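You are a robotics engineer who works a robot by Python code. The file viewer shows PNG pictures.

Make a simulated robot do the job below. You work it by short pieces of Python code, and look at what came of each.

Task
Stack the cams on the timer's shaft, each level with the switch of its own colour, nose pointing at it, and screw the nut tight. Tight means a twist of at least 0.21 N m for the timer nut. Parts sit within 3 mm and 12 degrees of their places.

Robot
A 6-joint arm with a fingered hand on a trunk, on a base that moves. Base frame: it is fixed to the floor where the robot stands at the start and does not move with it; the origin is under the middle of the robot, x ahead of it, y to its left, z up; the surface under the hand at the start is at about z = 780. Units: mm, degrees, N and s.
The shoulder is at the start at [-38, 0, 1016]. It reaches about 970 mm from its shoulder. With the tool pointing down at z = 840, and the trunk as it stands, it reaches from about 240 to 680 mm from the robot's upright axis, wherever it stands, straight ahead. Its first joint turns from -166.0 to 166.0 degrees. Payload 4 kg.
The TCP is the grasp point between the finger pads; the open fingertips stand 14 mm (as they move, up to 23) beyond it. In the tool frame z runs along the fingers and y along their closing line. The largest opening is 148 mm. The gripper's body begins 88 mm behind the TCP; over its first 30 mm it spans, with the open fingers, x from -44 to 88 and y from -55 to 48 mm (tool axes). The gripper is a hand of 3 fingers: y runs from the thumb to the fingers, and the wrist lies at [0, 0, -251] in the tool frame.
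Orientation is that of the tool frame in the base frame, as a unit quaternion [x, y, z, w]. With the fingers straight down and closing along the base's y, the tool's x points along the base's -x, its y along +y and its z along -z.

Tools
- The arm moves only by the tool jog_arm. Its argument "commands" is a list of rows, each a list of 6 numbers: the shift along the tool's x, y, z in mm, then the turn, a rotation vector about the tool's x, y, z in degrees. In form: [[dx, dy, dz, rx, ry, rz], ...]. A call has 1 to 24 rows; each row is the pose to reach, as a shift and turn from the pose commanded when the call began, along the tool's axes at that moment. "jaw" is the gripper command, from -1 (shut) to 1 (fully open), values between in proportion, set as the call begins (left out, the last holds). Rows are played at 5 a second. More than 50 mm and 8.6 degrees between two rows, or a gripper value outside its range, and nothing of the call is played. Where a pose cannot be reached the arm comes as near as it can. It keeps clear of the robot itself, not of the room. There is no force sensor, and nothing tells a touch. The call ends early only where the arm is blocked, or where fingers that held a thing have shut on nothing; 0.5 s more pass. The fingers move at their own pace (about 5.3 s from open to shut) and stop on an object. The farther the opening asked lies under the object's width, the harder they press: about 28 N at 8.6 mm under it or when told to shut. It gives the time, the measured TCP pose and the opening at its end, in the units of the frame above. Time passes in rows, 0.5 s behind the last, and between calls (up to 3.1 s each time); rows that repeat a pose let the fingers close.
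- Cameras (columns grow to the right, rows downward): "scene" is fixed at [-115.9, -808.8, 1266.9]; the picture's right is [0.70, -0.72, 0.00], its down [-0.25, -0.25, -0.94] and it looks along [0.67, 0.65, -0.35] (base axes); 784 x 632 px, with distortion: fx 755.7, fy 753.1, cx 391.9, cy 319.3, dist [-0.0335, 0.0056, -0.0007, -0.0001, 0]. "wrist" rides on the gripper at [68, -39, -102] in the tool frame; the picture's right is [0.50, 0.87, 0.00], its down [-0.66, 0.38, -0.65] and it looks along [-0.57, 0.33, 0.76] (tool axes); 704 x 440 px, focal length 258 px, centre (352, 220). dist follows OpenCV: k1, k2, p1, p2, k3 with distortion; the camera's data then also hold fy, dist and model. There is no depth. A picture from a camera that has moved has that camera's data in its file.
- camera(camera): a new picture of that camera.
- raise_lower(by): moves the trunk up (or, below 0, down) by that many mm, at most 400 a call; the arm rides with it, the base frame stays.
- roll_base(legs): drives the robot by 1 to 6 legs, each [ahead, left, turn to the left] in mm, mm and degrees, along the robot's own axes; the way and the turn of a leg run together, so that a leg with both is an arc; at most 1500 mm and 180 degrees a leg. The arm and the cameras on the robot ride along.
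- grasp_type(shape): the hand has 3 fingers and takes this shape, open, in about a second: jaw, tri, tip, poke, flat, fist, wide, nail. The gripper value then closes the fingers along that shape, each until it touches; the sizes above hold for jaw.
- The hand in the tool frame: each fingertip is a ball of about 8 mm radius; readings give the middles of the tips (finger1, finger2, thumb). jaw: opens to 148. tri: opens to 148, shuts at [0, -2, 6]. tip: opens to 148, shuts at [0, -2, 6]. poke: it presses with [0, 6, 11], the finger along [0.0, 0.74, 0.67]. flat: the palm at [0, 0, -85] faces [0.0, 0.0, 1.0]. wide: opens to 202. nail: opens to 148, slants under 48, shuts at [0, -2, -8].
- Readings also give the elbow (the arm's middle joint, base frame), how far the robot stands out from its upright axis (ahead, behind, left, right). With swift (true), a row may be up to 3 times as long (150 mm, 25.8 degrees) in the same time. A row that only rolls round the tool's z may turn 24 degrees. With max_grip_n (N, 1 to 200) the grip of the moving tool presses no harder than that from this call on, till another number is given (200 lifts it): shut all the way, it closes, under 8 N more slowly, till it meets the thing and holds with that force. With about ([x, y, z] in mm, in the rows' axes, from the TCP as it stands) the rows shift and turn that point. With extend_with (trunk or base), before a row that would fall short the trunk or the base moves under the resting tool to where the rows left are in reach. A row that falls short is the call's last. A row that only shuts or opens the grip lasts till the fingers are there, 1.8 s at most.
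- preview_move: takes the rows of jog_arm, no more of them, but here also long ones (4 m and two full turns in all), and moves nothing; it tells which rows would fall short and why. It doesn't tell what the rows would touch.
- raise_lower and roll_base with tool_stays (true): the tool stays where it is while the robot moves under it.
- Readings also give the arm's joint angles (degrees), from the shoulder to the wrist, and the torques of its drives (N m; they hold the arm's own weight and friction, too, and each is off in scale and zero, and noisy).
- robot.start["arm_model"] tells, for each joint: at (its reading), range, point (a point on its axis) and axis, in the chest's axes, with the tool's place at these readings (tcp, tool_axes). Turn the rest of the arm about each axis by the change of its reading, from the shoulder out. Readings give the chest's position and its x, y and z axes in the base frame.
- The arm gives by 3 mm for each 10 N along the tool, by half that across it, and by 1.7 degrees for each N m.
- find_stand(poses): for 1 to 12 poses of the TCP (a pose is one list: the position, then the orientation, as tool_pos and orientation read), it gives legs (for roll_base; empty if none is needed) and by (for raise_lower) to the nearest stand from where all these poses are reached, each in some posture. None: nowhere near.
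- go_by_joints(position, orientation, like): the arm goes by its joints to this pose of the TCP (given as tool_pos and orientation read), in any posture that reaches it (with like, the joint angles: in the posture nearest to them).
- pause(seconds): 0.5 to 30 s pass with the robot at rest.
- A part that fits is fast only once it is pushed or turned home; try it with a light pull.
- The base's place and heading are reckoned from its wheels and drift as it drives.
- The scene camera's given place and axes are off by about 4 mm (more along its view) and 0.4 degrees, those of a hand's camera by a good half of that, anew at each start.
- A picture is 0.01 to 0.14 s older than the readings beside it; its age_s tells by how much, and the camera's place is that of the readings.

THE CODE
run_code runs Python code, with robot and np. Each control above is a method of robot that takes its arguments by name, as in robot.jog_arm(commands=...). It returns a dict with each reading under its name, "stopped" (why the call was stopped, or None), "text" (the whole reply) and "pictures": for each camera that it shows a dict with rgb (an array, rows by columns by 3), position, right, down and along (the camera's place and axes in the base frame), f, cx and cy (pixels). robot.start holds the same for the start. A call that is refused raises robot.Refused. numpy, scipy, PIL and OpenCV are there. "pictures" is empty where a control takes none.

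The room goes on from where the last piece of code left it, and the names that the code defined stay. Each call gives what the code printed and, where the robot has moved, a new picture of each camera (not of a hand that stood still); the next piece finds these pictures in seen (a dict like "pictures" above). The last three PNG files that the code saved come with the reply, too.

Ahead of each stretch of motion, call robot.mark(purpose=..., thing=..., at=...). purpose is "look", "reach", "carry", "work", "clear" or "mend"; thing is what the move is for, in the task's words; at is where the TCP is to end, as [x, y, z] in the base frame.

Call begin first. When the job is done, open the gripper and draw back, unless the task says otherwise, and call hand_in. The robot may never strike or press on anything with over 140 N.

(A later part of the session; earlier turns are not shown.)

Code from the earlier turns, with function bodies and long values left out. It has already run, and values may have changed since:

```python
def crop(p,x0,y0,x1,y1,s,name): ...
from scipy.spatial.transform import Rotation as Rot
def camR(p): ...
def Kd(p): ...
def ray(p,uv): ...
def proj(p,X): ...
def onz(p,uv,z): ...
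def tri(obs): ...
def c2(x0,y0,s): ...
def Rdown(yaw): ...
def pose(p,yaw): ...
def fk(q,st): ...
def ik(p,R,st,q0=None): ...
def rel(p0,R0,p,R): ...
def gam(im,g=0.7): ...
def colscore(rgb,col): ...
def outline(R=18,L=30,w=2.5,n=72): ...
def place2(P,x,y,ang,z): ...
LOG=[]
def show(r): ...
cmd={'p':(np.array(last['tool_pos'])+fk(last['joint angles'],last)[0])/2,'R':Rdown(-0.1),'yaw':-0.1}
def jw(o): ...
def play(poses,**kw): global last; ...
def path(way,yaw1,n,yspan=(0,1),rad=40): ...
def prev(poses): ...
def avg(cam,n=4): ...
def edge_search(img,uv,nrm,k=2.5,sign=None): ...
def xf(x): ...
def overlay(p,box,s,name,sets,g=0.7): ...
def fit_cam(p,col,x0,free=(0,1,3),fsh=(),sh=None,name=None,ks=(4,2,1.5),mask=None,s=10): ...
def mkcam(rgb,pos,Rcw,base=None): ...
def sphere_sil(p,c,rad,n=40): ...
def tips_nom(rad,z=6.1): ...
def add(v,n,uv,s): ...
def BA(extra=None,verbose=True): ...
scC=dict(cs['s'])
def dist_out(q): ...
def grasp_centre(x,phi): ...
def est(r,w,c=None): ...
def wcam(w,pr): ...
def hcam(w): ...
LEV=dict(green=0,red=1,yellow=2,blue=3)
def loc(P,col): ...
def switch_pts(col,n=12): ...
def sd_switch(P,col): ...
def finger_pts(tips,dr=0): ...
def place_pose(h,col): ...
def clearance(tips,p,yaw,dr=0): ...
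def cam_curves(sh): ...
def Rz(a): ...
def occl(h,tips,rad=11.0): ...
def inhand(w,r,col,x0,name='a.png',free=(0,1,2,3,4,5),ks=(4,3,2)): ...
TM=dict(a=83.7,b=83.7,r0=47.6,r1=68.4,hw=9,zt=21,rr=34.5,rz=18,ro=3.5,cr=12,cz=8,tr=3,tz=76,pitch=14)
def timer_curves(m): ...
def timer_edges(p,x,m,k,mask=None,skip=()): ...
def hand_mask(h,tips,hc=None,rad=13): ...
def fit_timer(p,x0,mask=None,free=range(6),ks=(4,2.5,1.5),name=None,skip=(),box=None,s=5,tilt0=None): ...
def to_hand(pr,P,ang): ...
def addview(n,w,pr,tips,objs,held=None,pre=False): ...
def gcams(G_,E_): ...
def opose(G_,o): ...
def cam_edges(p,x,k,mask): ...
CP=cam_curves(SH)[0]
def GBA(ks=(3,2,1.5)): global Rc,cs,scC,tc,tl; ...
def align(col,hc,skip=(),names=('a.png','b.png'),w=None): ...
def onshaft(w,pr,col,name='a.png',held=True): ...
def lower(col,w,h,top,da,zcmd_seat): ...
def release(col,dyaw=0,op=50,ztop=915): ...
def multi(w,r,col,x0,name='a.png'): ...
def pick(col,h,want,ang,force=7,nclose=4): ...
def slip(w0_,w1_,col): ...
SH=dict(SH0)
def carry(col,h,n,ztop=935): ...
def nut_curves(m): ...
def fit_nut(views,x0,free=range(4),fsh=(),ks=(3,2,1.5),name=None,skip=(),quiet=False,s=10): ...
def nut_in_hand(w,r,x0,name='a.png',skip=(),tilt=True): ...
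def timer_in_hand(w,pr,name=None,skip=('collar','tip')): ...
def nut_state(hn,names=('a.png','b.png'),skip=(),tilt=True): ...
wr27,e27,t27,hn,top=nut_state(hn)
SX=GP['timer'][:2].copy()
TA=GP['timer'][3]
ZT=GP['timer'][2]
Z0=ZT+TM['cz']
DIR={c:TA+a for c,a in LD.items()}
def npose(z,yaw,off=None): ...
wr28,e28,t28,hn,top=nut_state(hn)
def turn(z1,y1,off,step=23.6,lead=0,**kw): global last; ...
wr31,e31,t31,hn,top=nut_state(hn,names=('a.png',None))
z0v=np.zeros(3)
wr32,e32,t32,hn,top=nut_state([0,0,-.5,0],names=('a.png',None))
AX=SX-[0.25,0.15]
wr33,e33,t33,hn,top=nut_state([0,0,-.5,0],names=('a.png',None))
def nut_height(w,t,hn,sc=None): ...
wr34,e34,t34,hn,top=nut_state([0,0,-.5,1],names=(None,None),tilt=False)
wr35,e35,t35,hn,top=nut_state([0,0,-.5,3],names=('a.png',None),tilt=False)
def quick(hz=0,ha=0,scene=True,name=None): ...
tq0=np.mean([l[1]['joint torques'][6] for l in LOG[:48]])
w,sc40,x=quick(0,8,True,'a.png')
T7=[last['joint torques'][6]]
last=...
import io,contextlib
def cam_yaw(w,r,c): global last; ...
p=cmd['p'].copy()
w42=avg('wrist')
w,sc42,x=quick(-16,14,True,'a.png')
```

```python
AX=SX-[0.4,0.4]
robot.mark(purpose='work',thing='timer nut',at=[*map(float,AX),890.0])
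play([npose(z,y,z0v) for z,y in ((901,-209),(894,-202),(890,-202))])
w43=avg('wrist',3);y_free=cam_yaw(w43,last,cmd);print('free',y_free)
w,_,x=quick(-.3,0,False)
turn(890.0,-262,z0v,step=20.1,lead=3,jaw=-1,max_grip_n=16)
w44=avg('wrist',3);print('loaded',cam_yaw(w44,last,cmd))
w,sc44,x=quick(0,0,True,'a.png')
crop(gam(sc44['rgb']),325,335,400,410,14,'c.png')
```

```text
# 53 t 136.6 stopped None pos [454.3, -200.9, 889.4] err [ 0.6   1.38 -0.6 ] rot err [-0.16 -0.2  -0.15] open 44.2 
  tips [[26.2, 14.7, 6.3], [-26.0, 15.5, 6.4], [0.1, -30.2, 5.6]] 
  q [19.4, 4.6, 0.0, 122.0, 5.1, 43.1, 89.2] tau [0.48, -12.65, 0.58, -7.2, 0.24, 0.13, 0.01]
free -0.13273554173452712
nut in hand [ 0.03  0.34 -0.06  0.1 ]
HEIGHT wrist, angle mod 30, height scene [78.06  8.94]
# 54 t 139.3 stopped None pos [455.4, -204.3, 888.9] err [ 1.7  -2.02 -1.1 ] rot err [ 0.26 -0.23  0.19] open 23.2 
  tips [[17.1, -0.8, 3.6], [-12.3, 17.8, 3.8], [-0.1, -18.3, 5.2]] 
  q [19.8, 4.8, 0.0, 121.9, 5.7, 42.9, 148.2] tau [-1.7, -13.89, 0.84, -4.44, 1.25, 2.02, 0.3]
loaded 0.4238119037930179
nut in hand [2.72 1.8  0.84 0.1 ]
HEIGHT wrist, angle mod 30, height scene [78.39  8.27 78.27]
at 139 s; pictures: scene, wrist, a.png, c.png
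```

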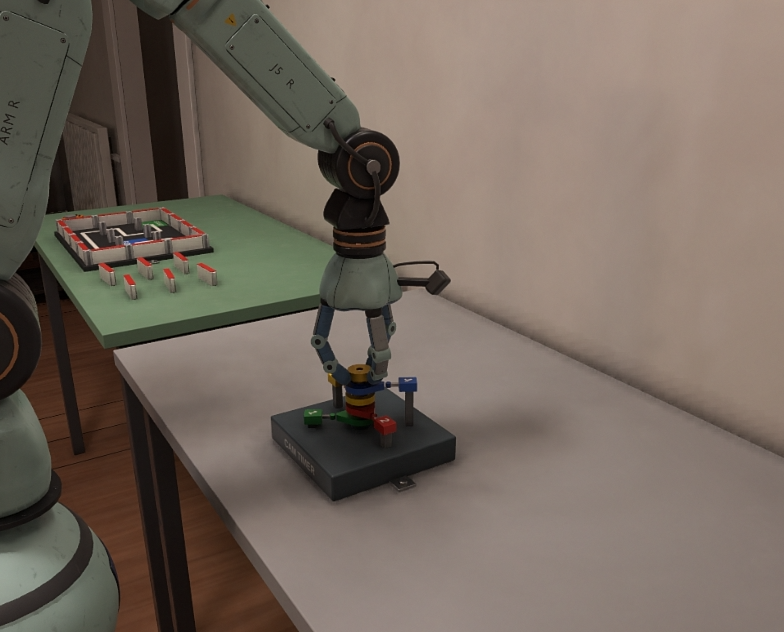

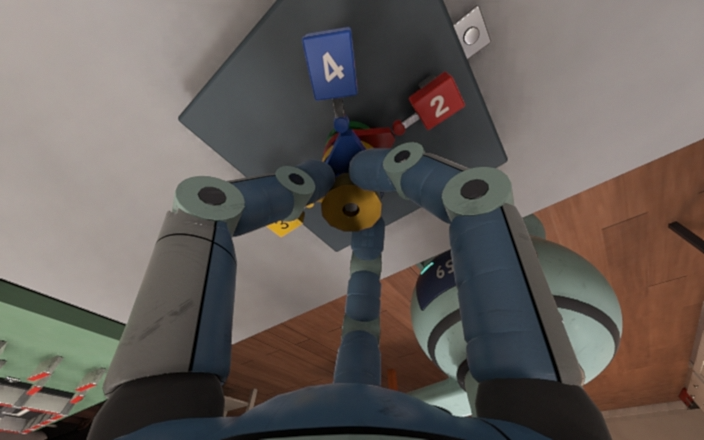

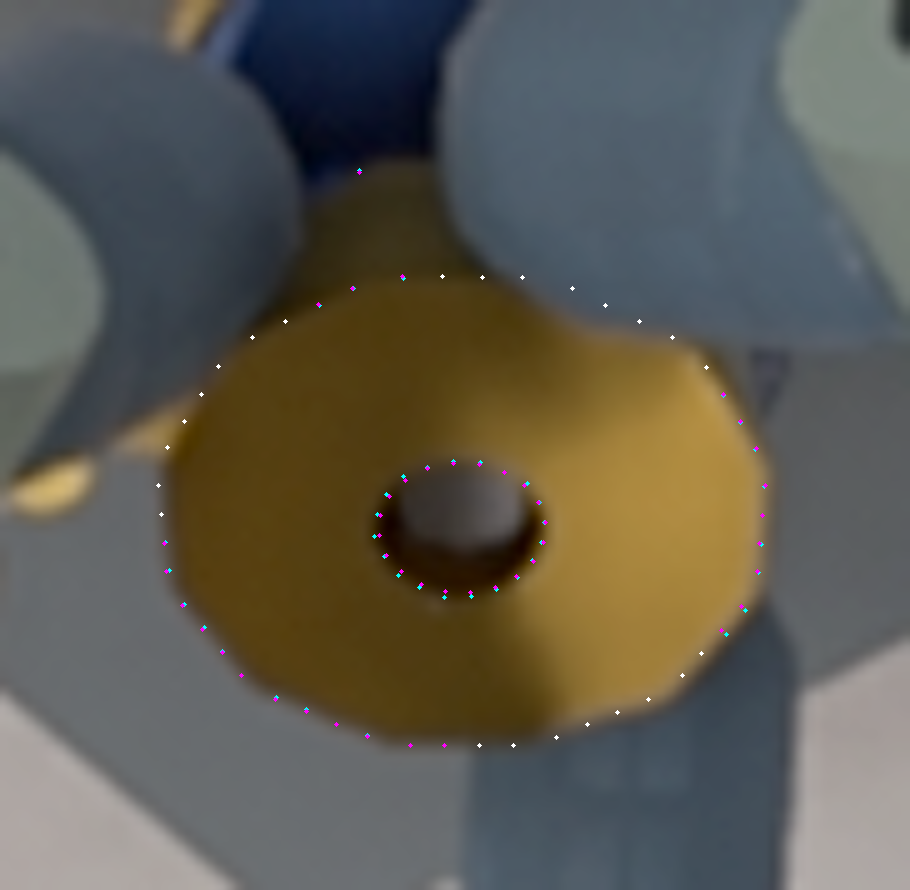

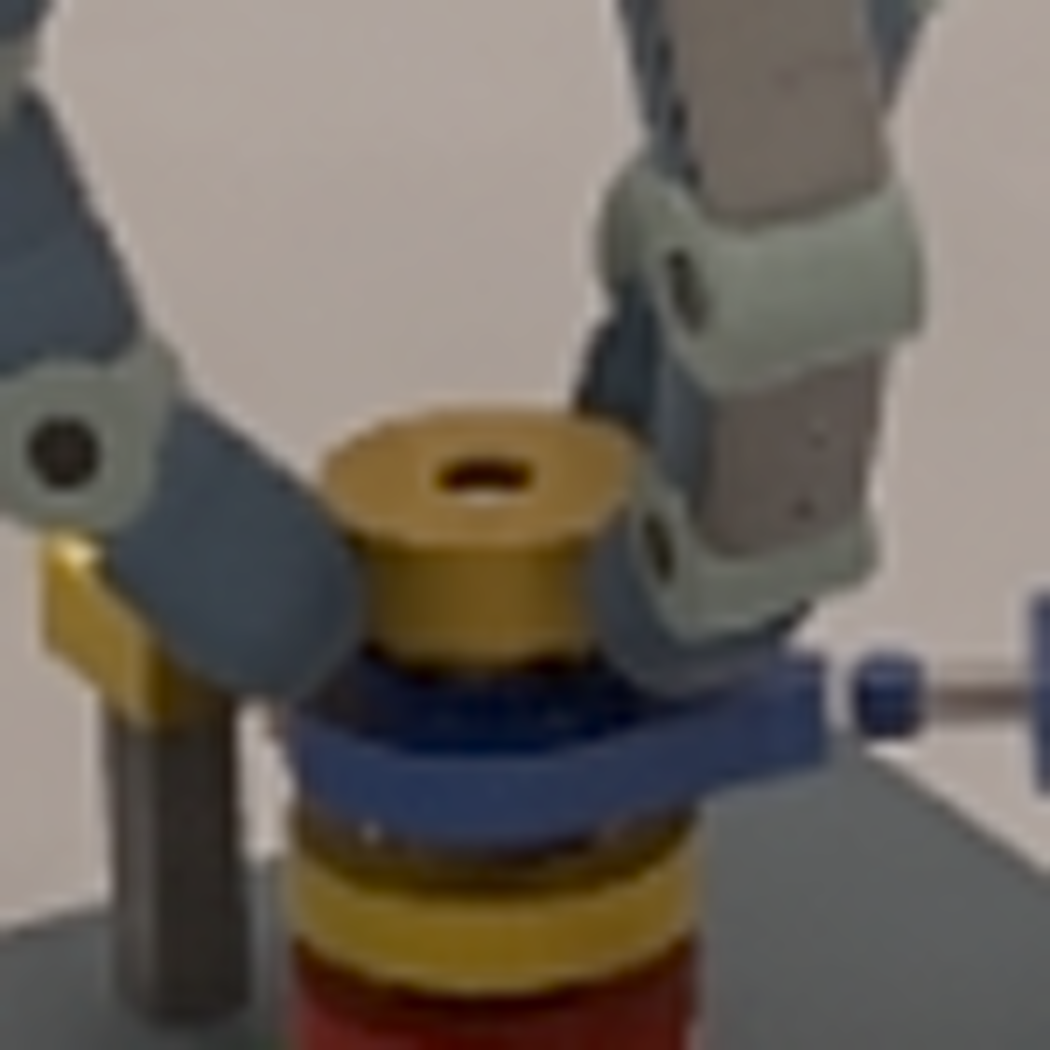

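```python
p=cmd['p'].copy();y=cmd['yaw']
robot.mark(purpose='clear',thing='timer nut',at=[float(p[0]),float(p[1]),float(p[2]+130)])
play([(p+[0,0,d],y) for d in (0,6,22,50,85,115,130)],jaw=jw(60))
wF=avg('wrist');sF=dict(scC);sF['rgb']=avg('scene')['rgb'];eF=est(last,wF);w=wcam(wF,eF)
lab=cam_curves(SH)[2]
sets=[np.r_[SX,Z0+TM['pitch']*(LEV[c]+1),DIR[c],0,0] for c in LEV]
nose=(CP[:,0]>20)&(lab=='o')
overlay(sF,[295,350,430,455],9,'a.png',[(proj(sF,xf(x).apply(CP[nose])+x[:3])[::2],(255,255,255)) for x in sets])
overlay(w,[270,20,440,160],7,'b.png',[(proj(w,xf(x).apply(CP[nose])+x[:3])[::2],(255,255,255)) for x in sets])
xF=fit_nut([(w,None),(sF,None)],[*SX,ZT+78.2,8])[0];print(xF[:3]-[*SX,ZT])
```

```text
# 55 t 142.0 stopped None pos [454.6, -199.9, 1021.1] err [0.9  2.38 1.1 ] rot err [ 0.26 -0.23  0.19] open 61.0 
  tips [[33.4, 19.3, 5.8], [-32.5, 18.9, 6.9], [0.4, -38.8, 6.6]] 
  q [20.9, -5.8, 0.0, 110.9, 4.5, 64.6, 149.5] tau [-0.23, -10.77, 0.96, -8.47, 0.27, 0.37, 0.04]
est-cmd [[0.9, 2.4, 1.1], [0.6, 2.8, 1.4], [1.1, 1.9, 1.0]] mean [0.87 2.33 1.18] rot [ 0.15 -0.15  0.1 ]
nut [ 454.25 -200.84  889.35    9.98    0.      0.  ] {} 126 0.22
[ 0.16  1.03 77.91]
at 142 s; pictures: scene, wrist, a.png, b.png
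```

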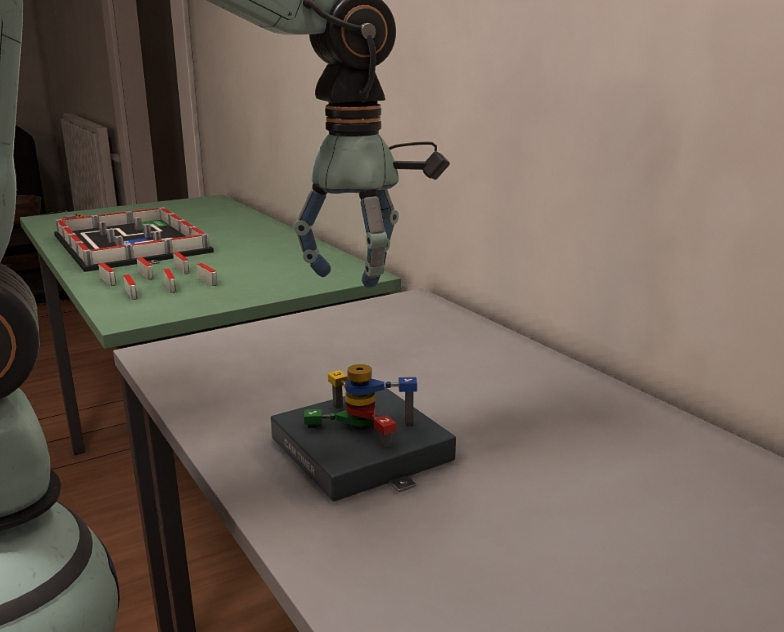

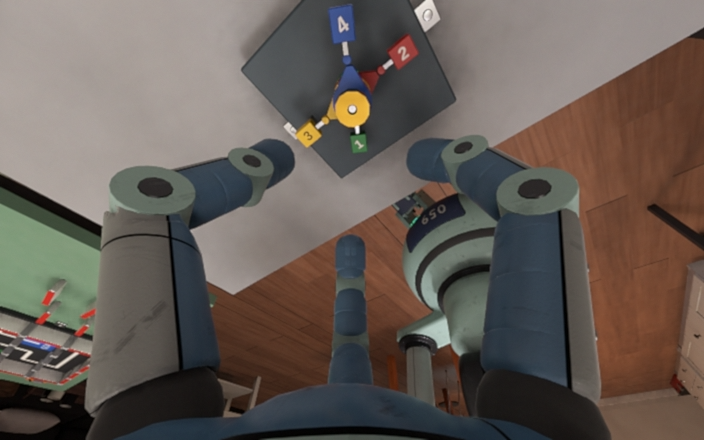

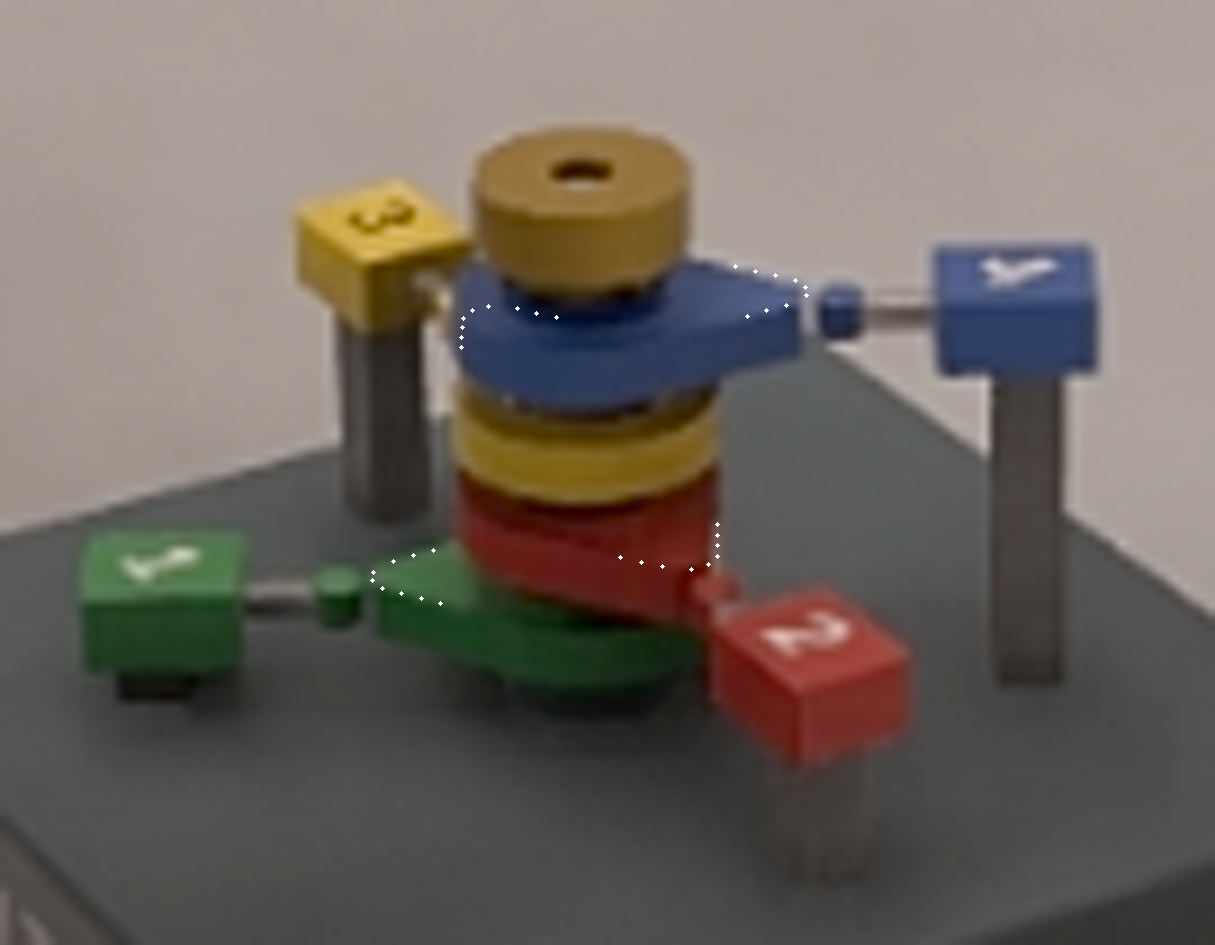

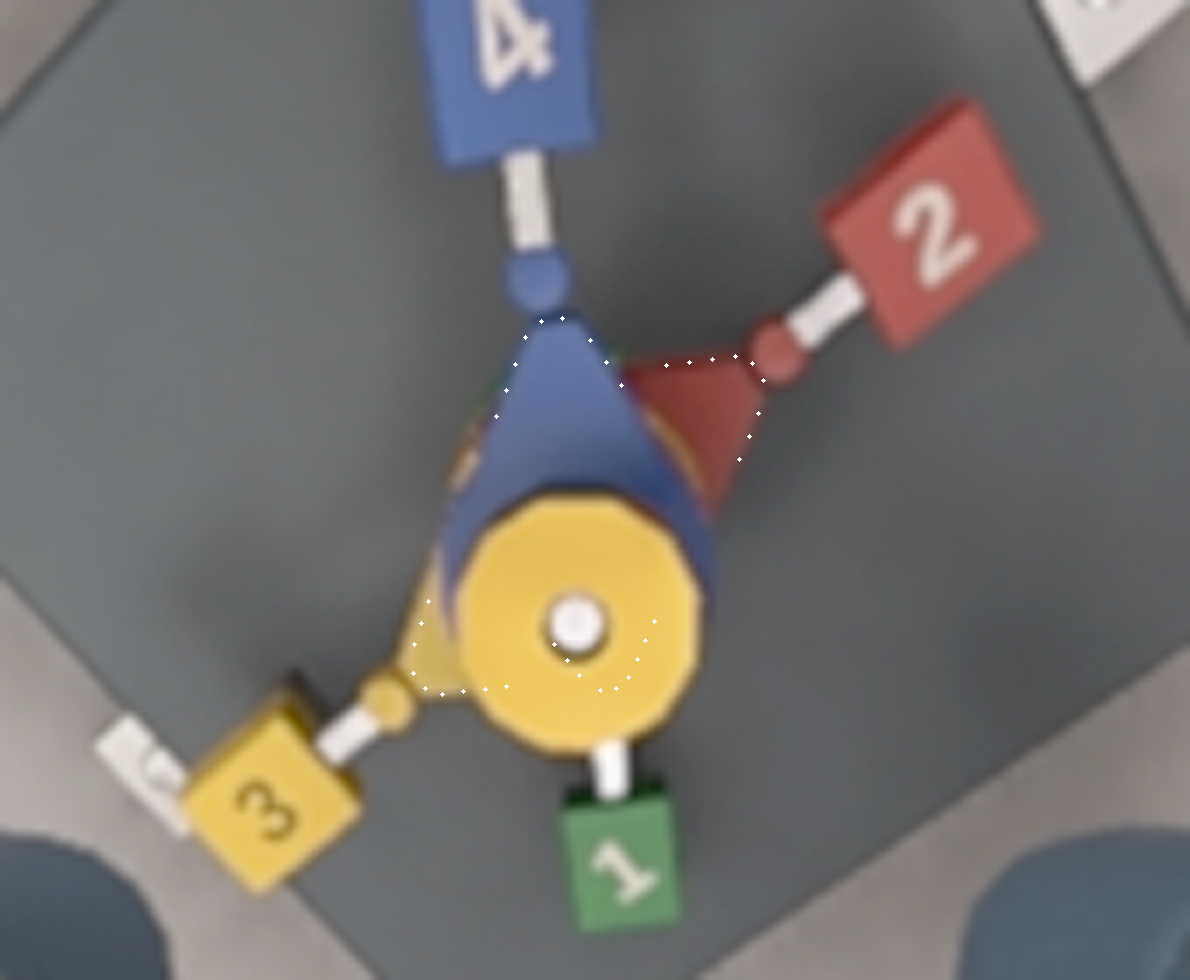

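Request:
hand_in()

```text
Handed in.
```

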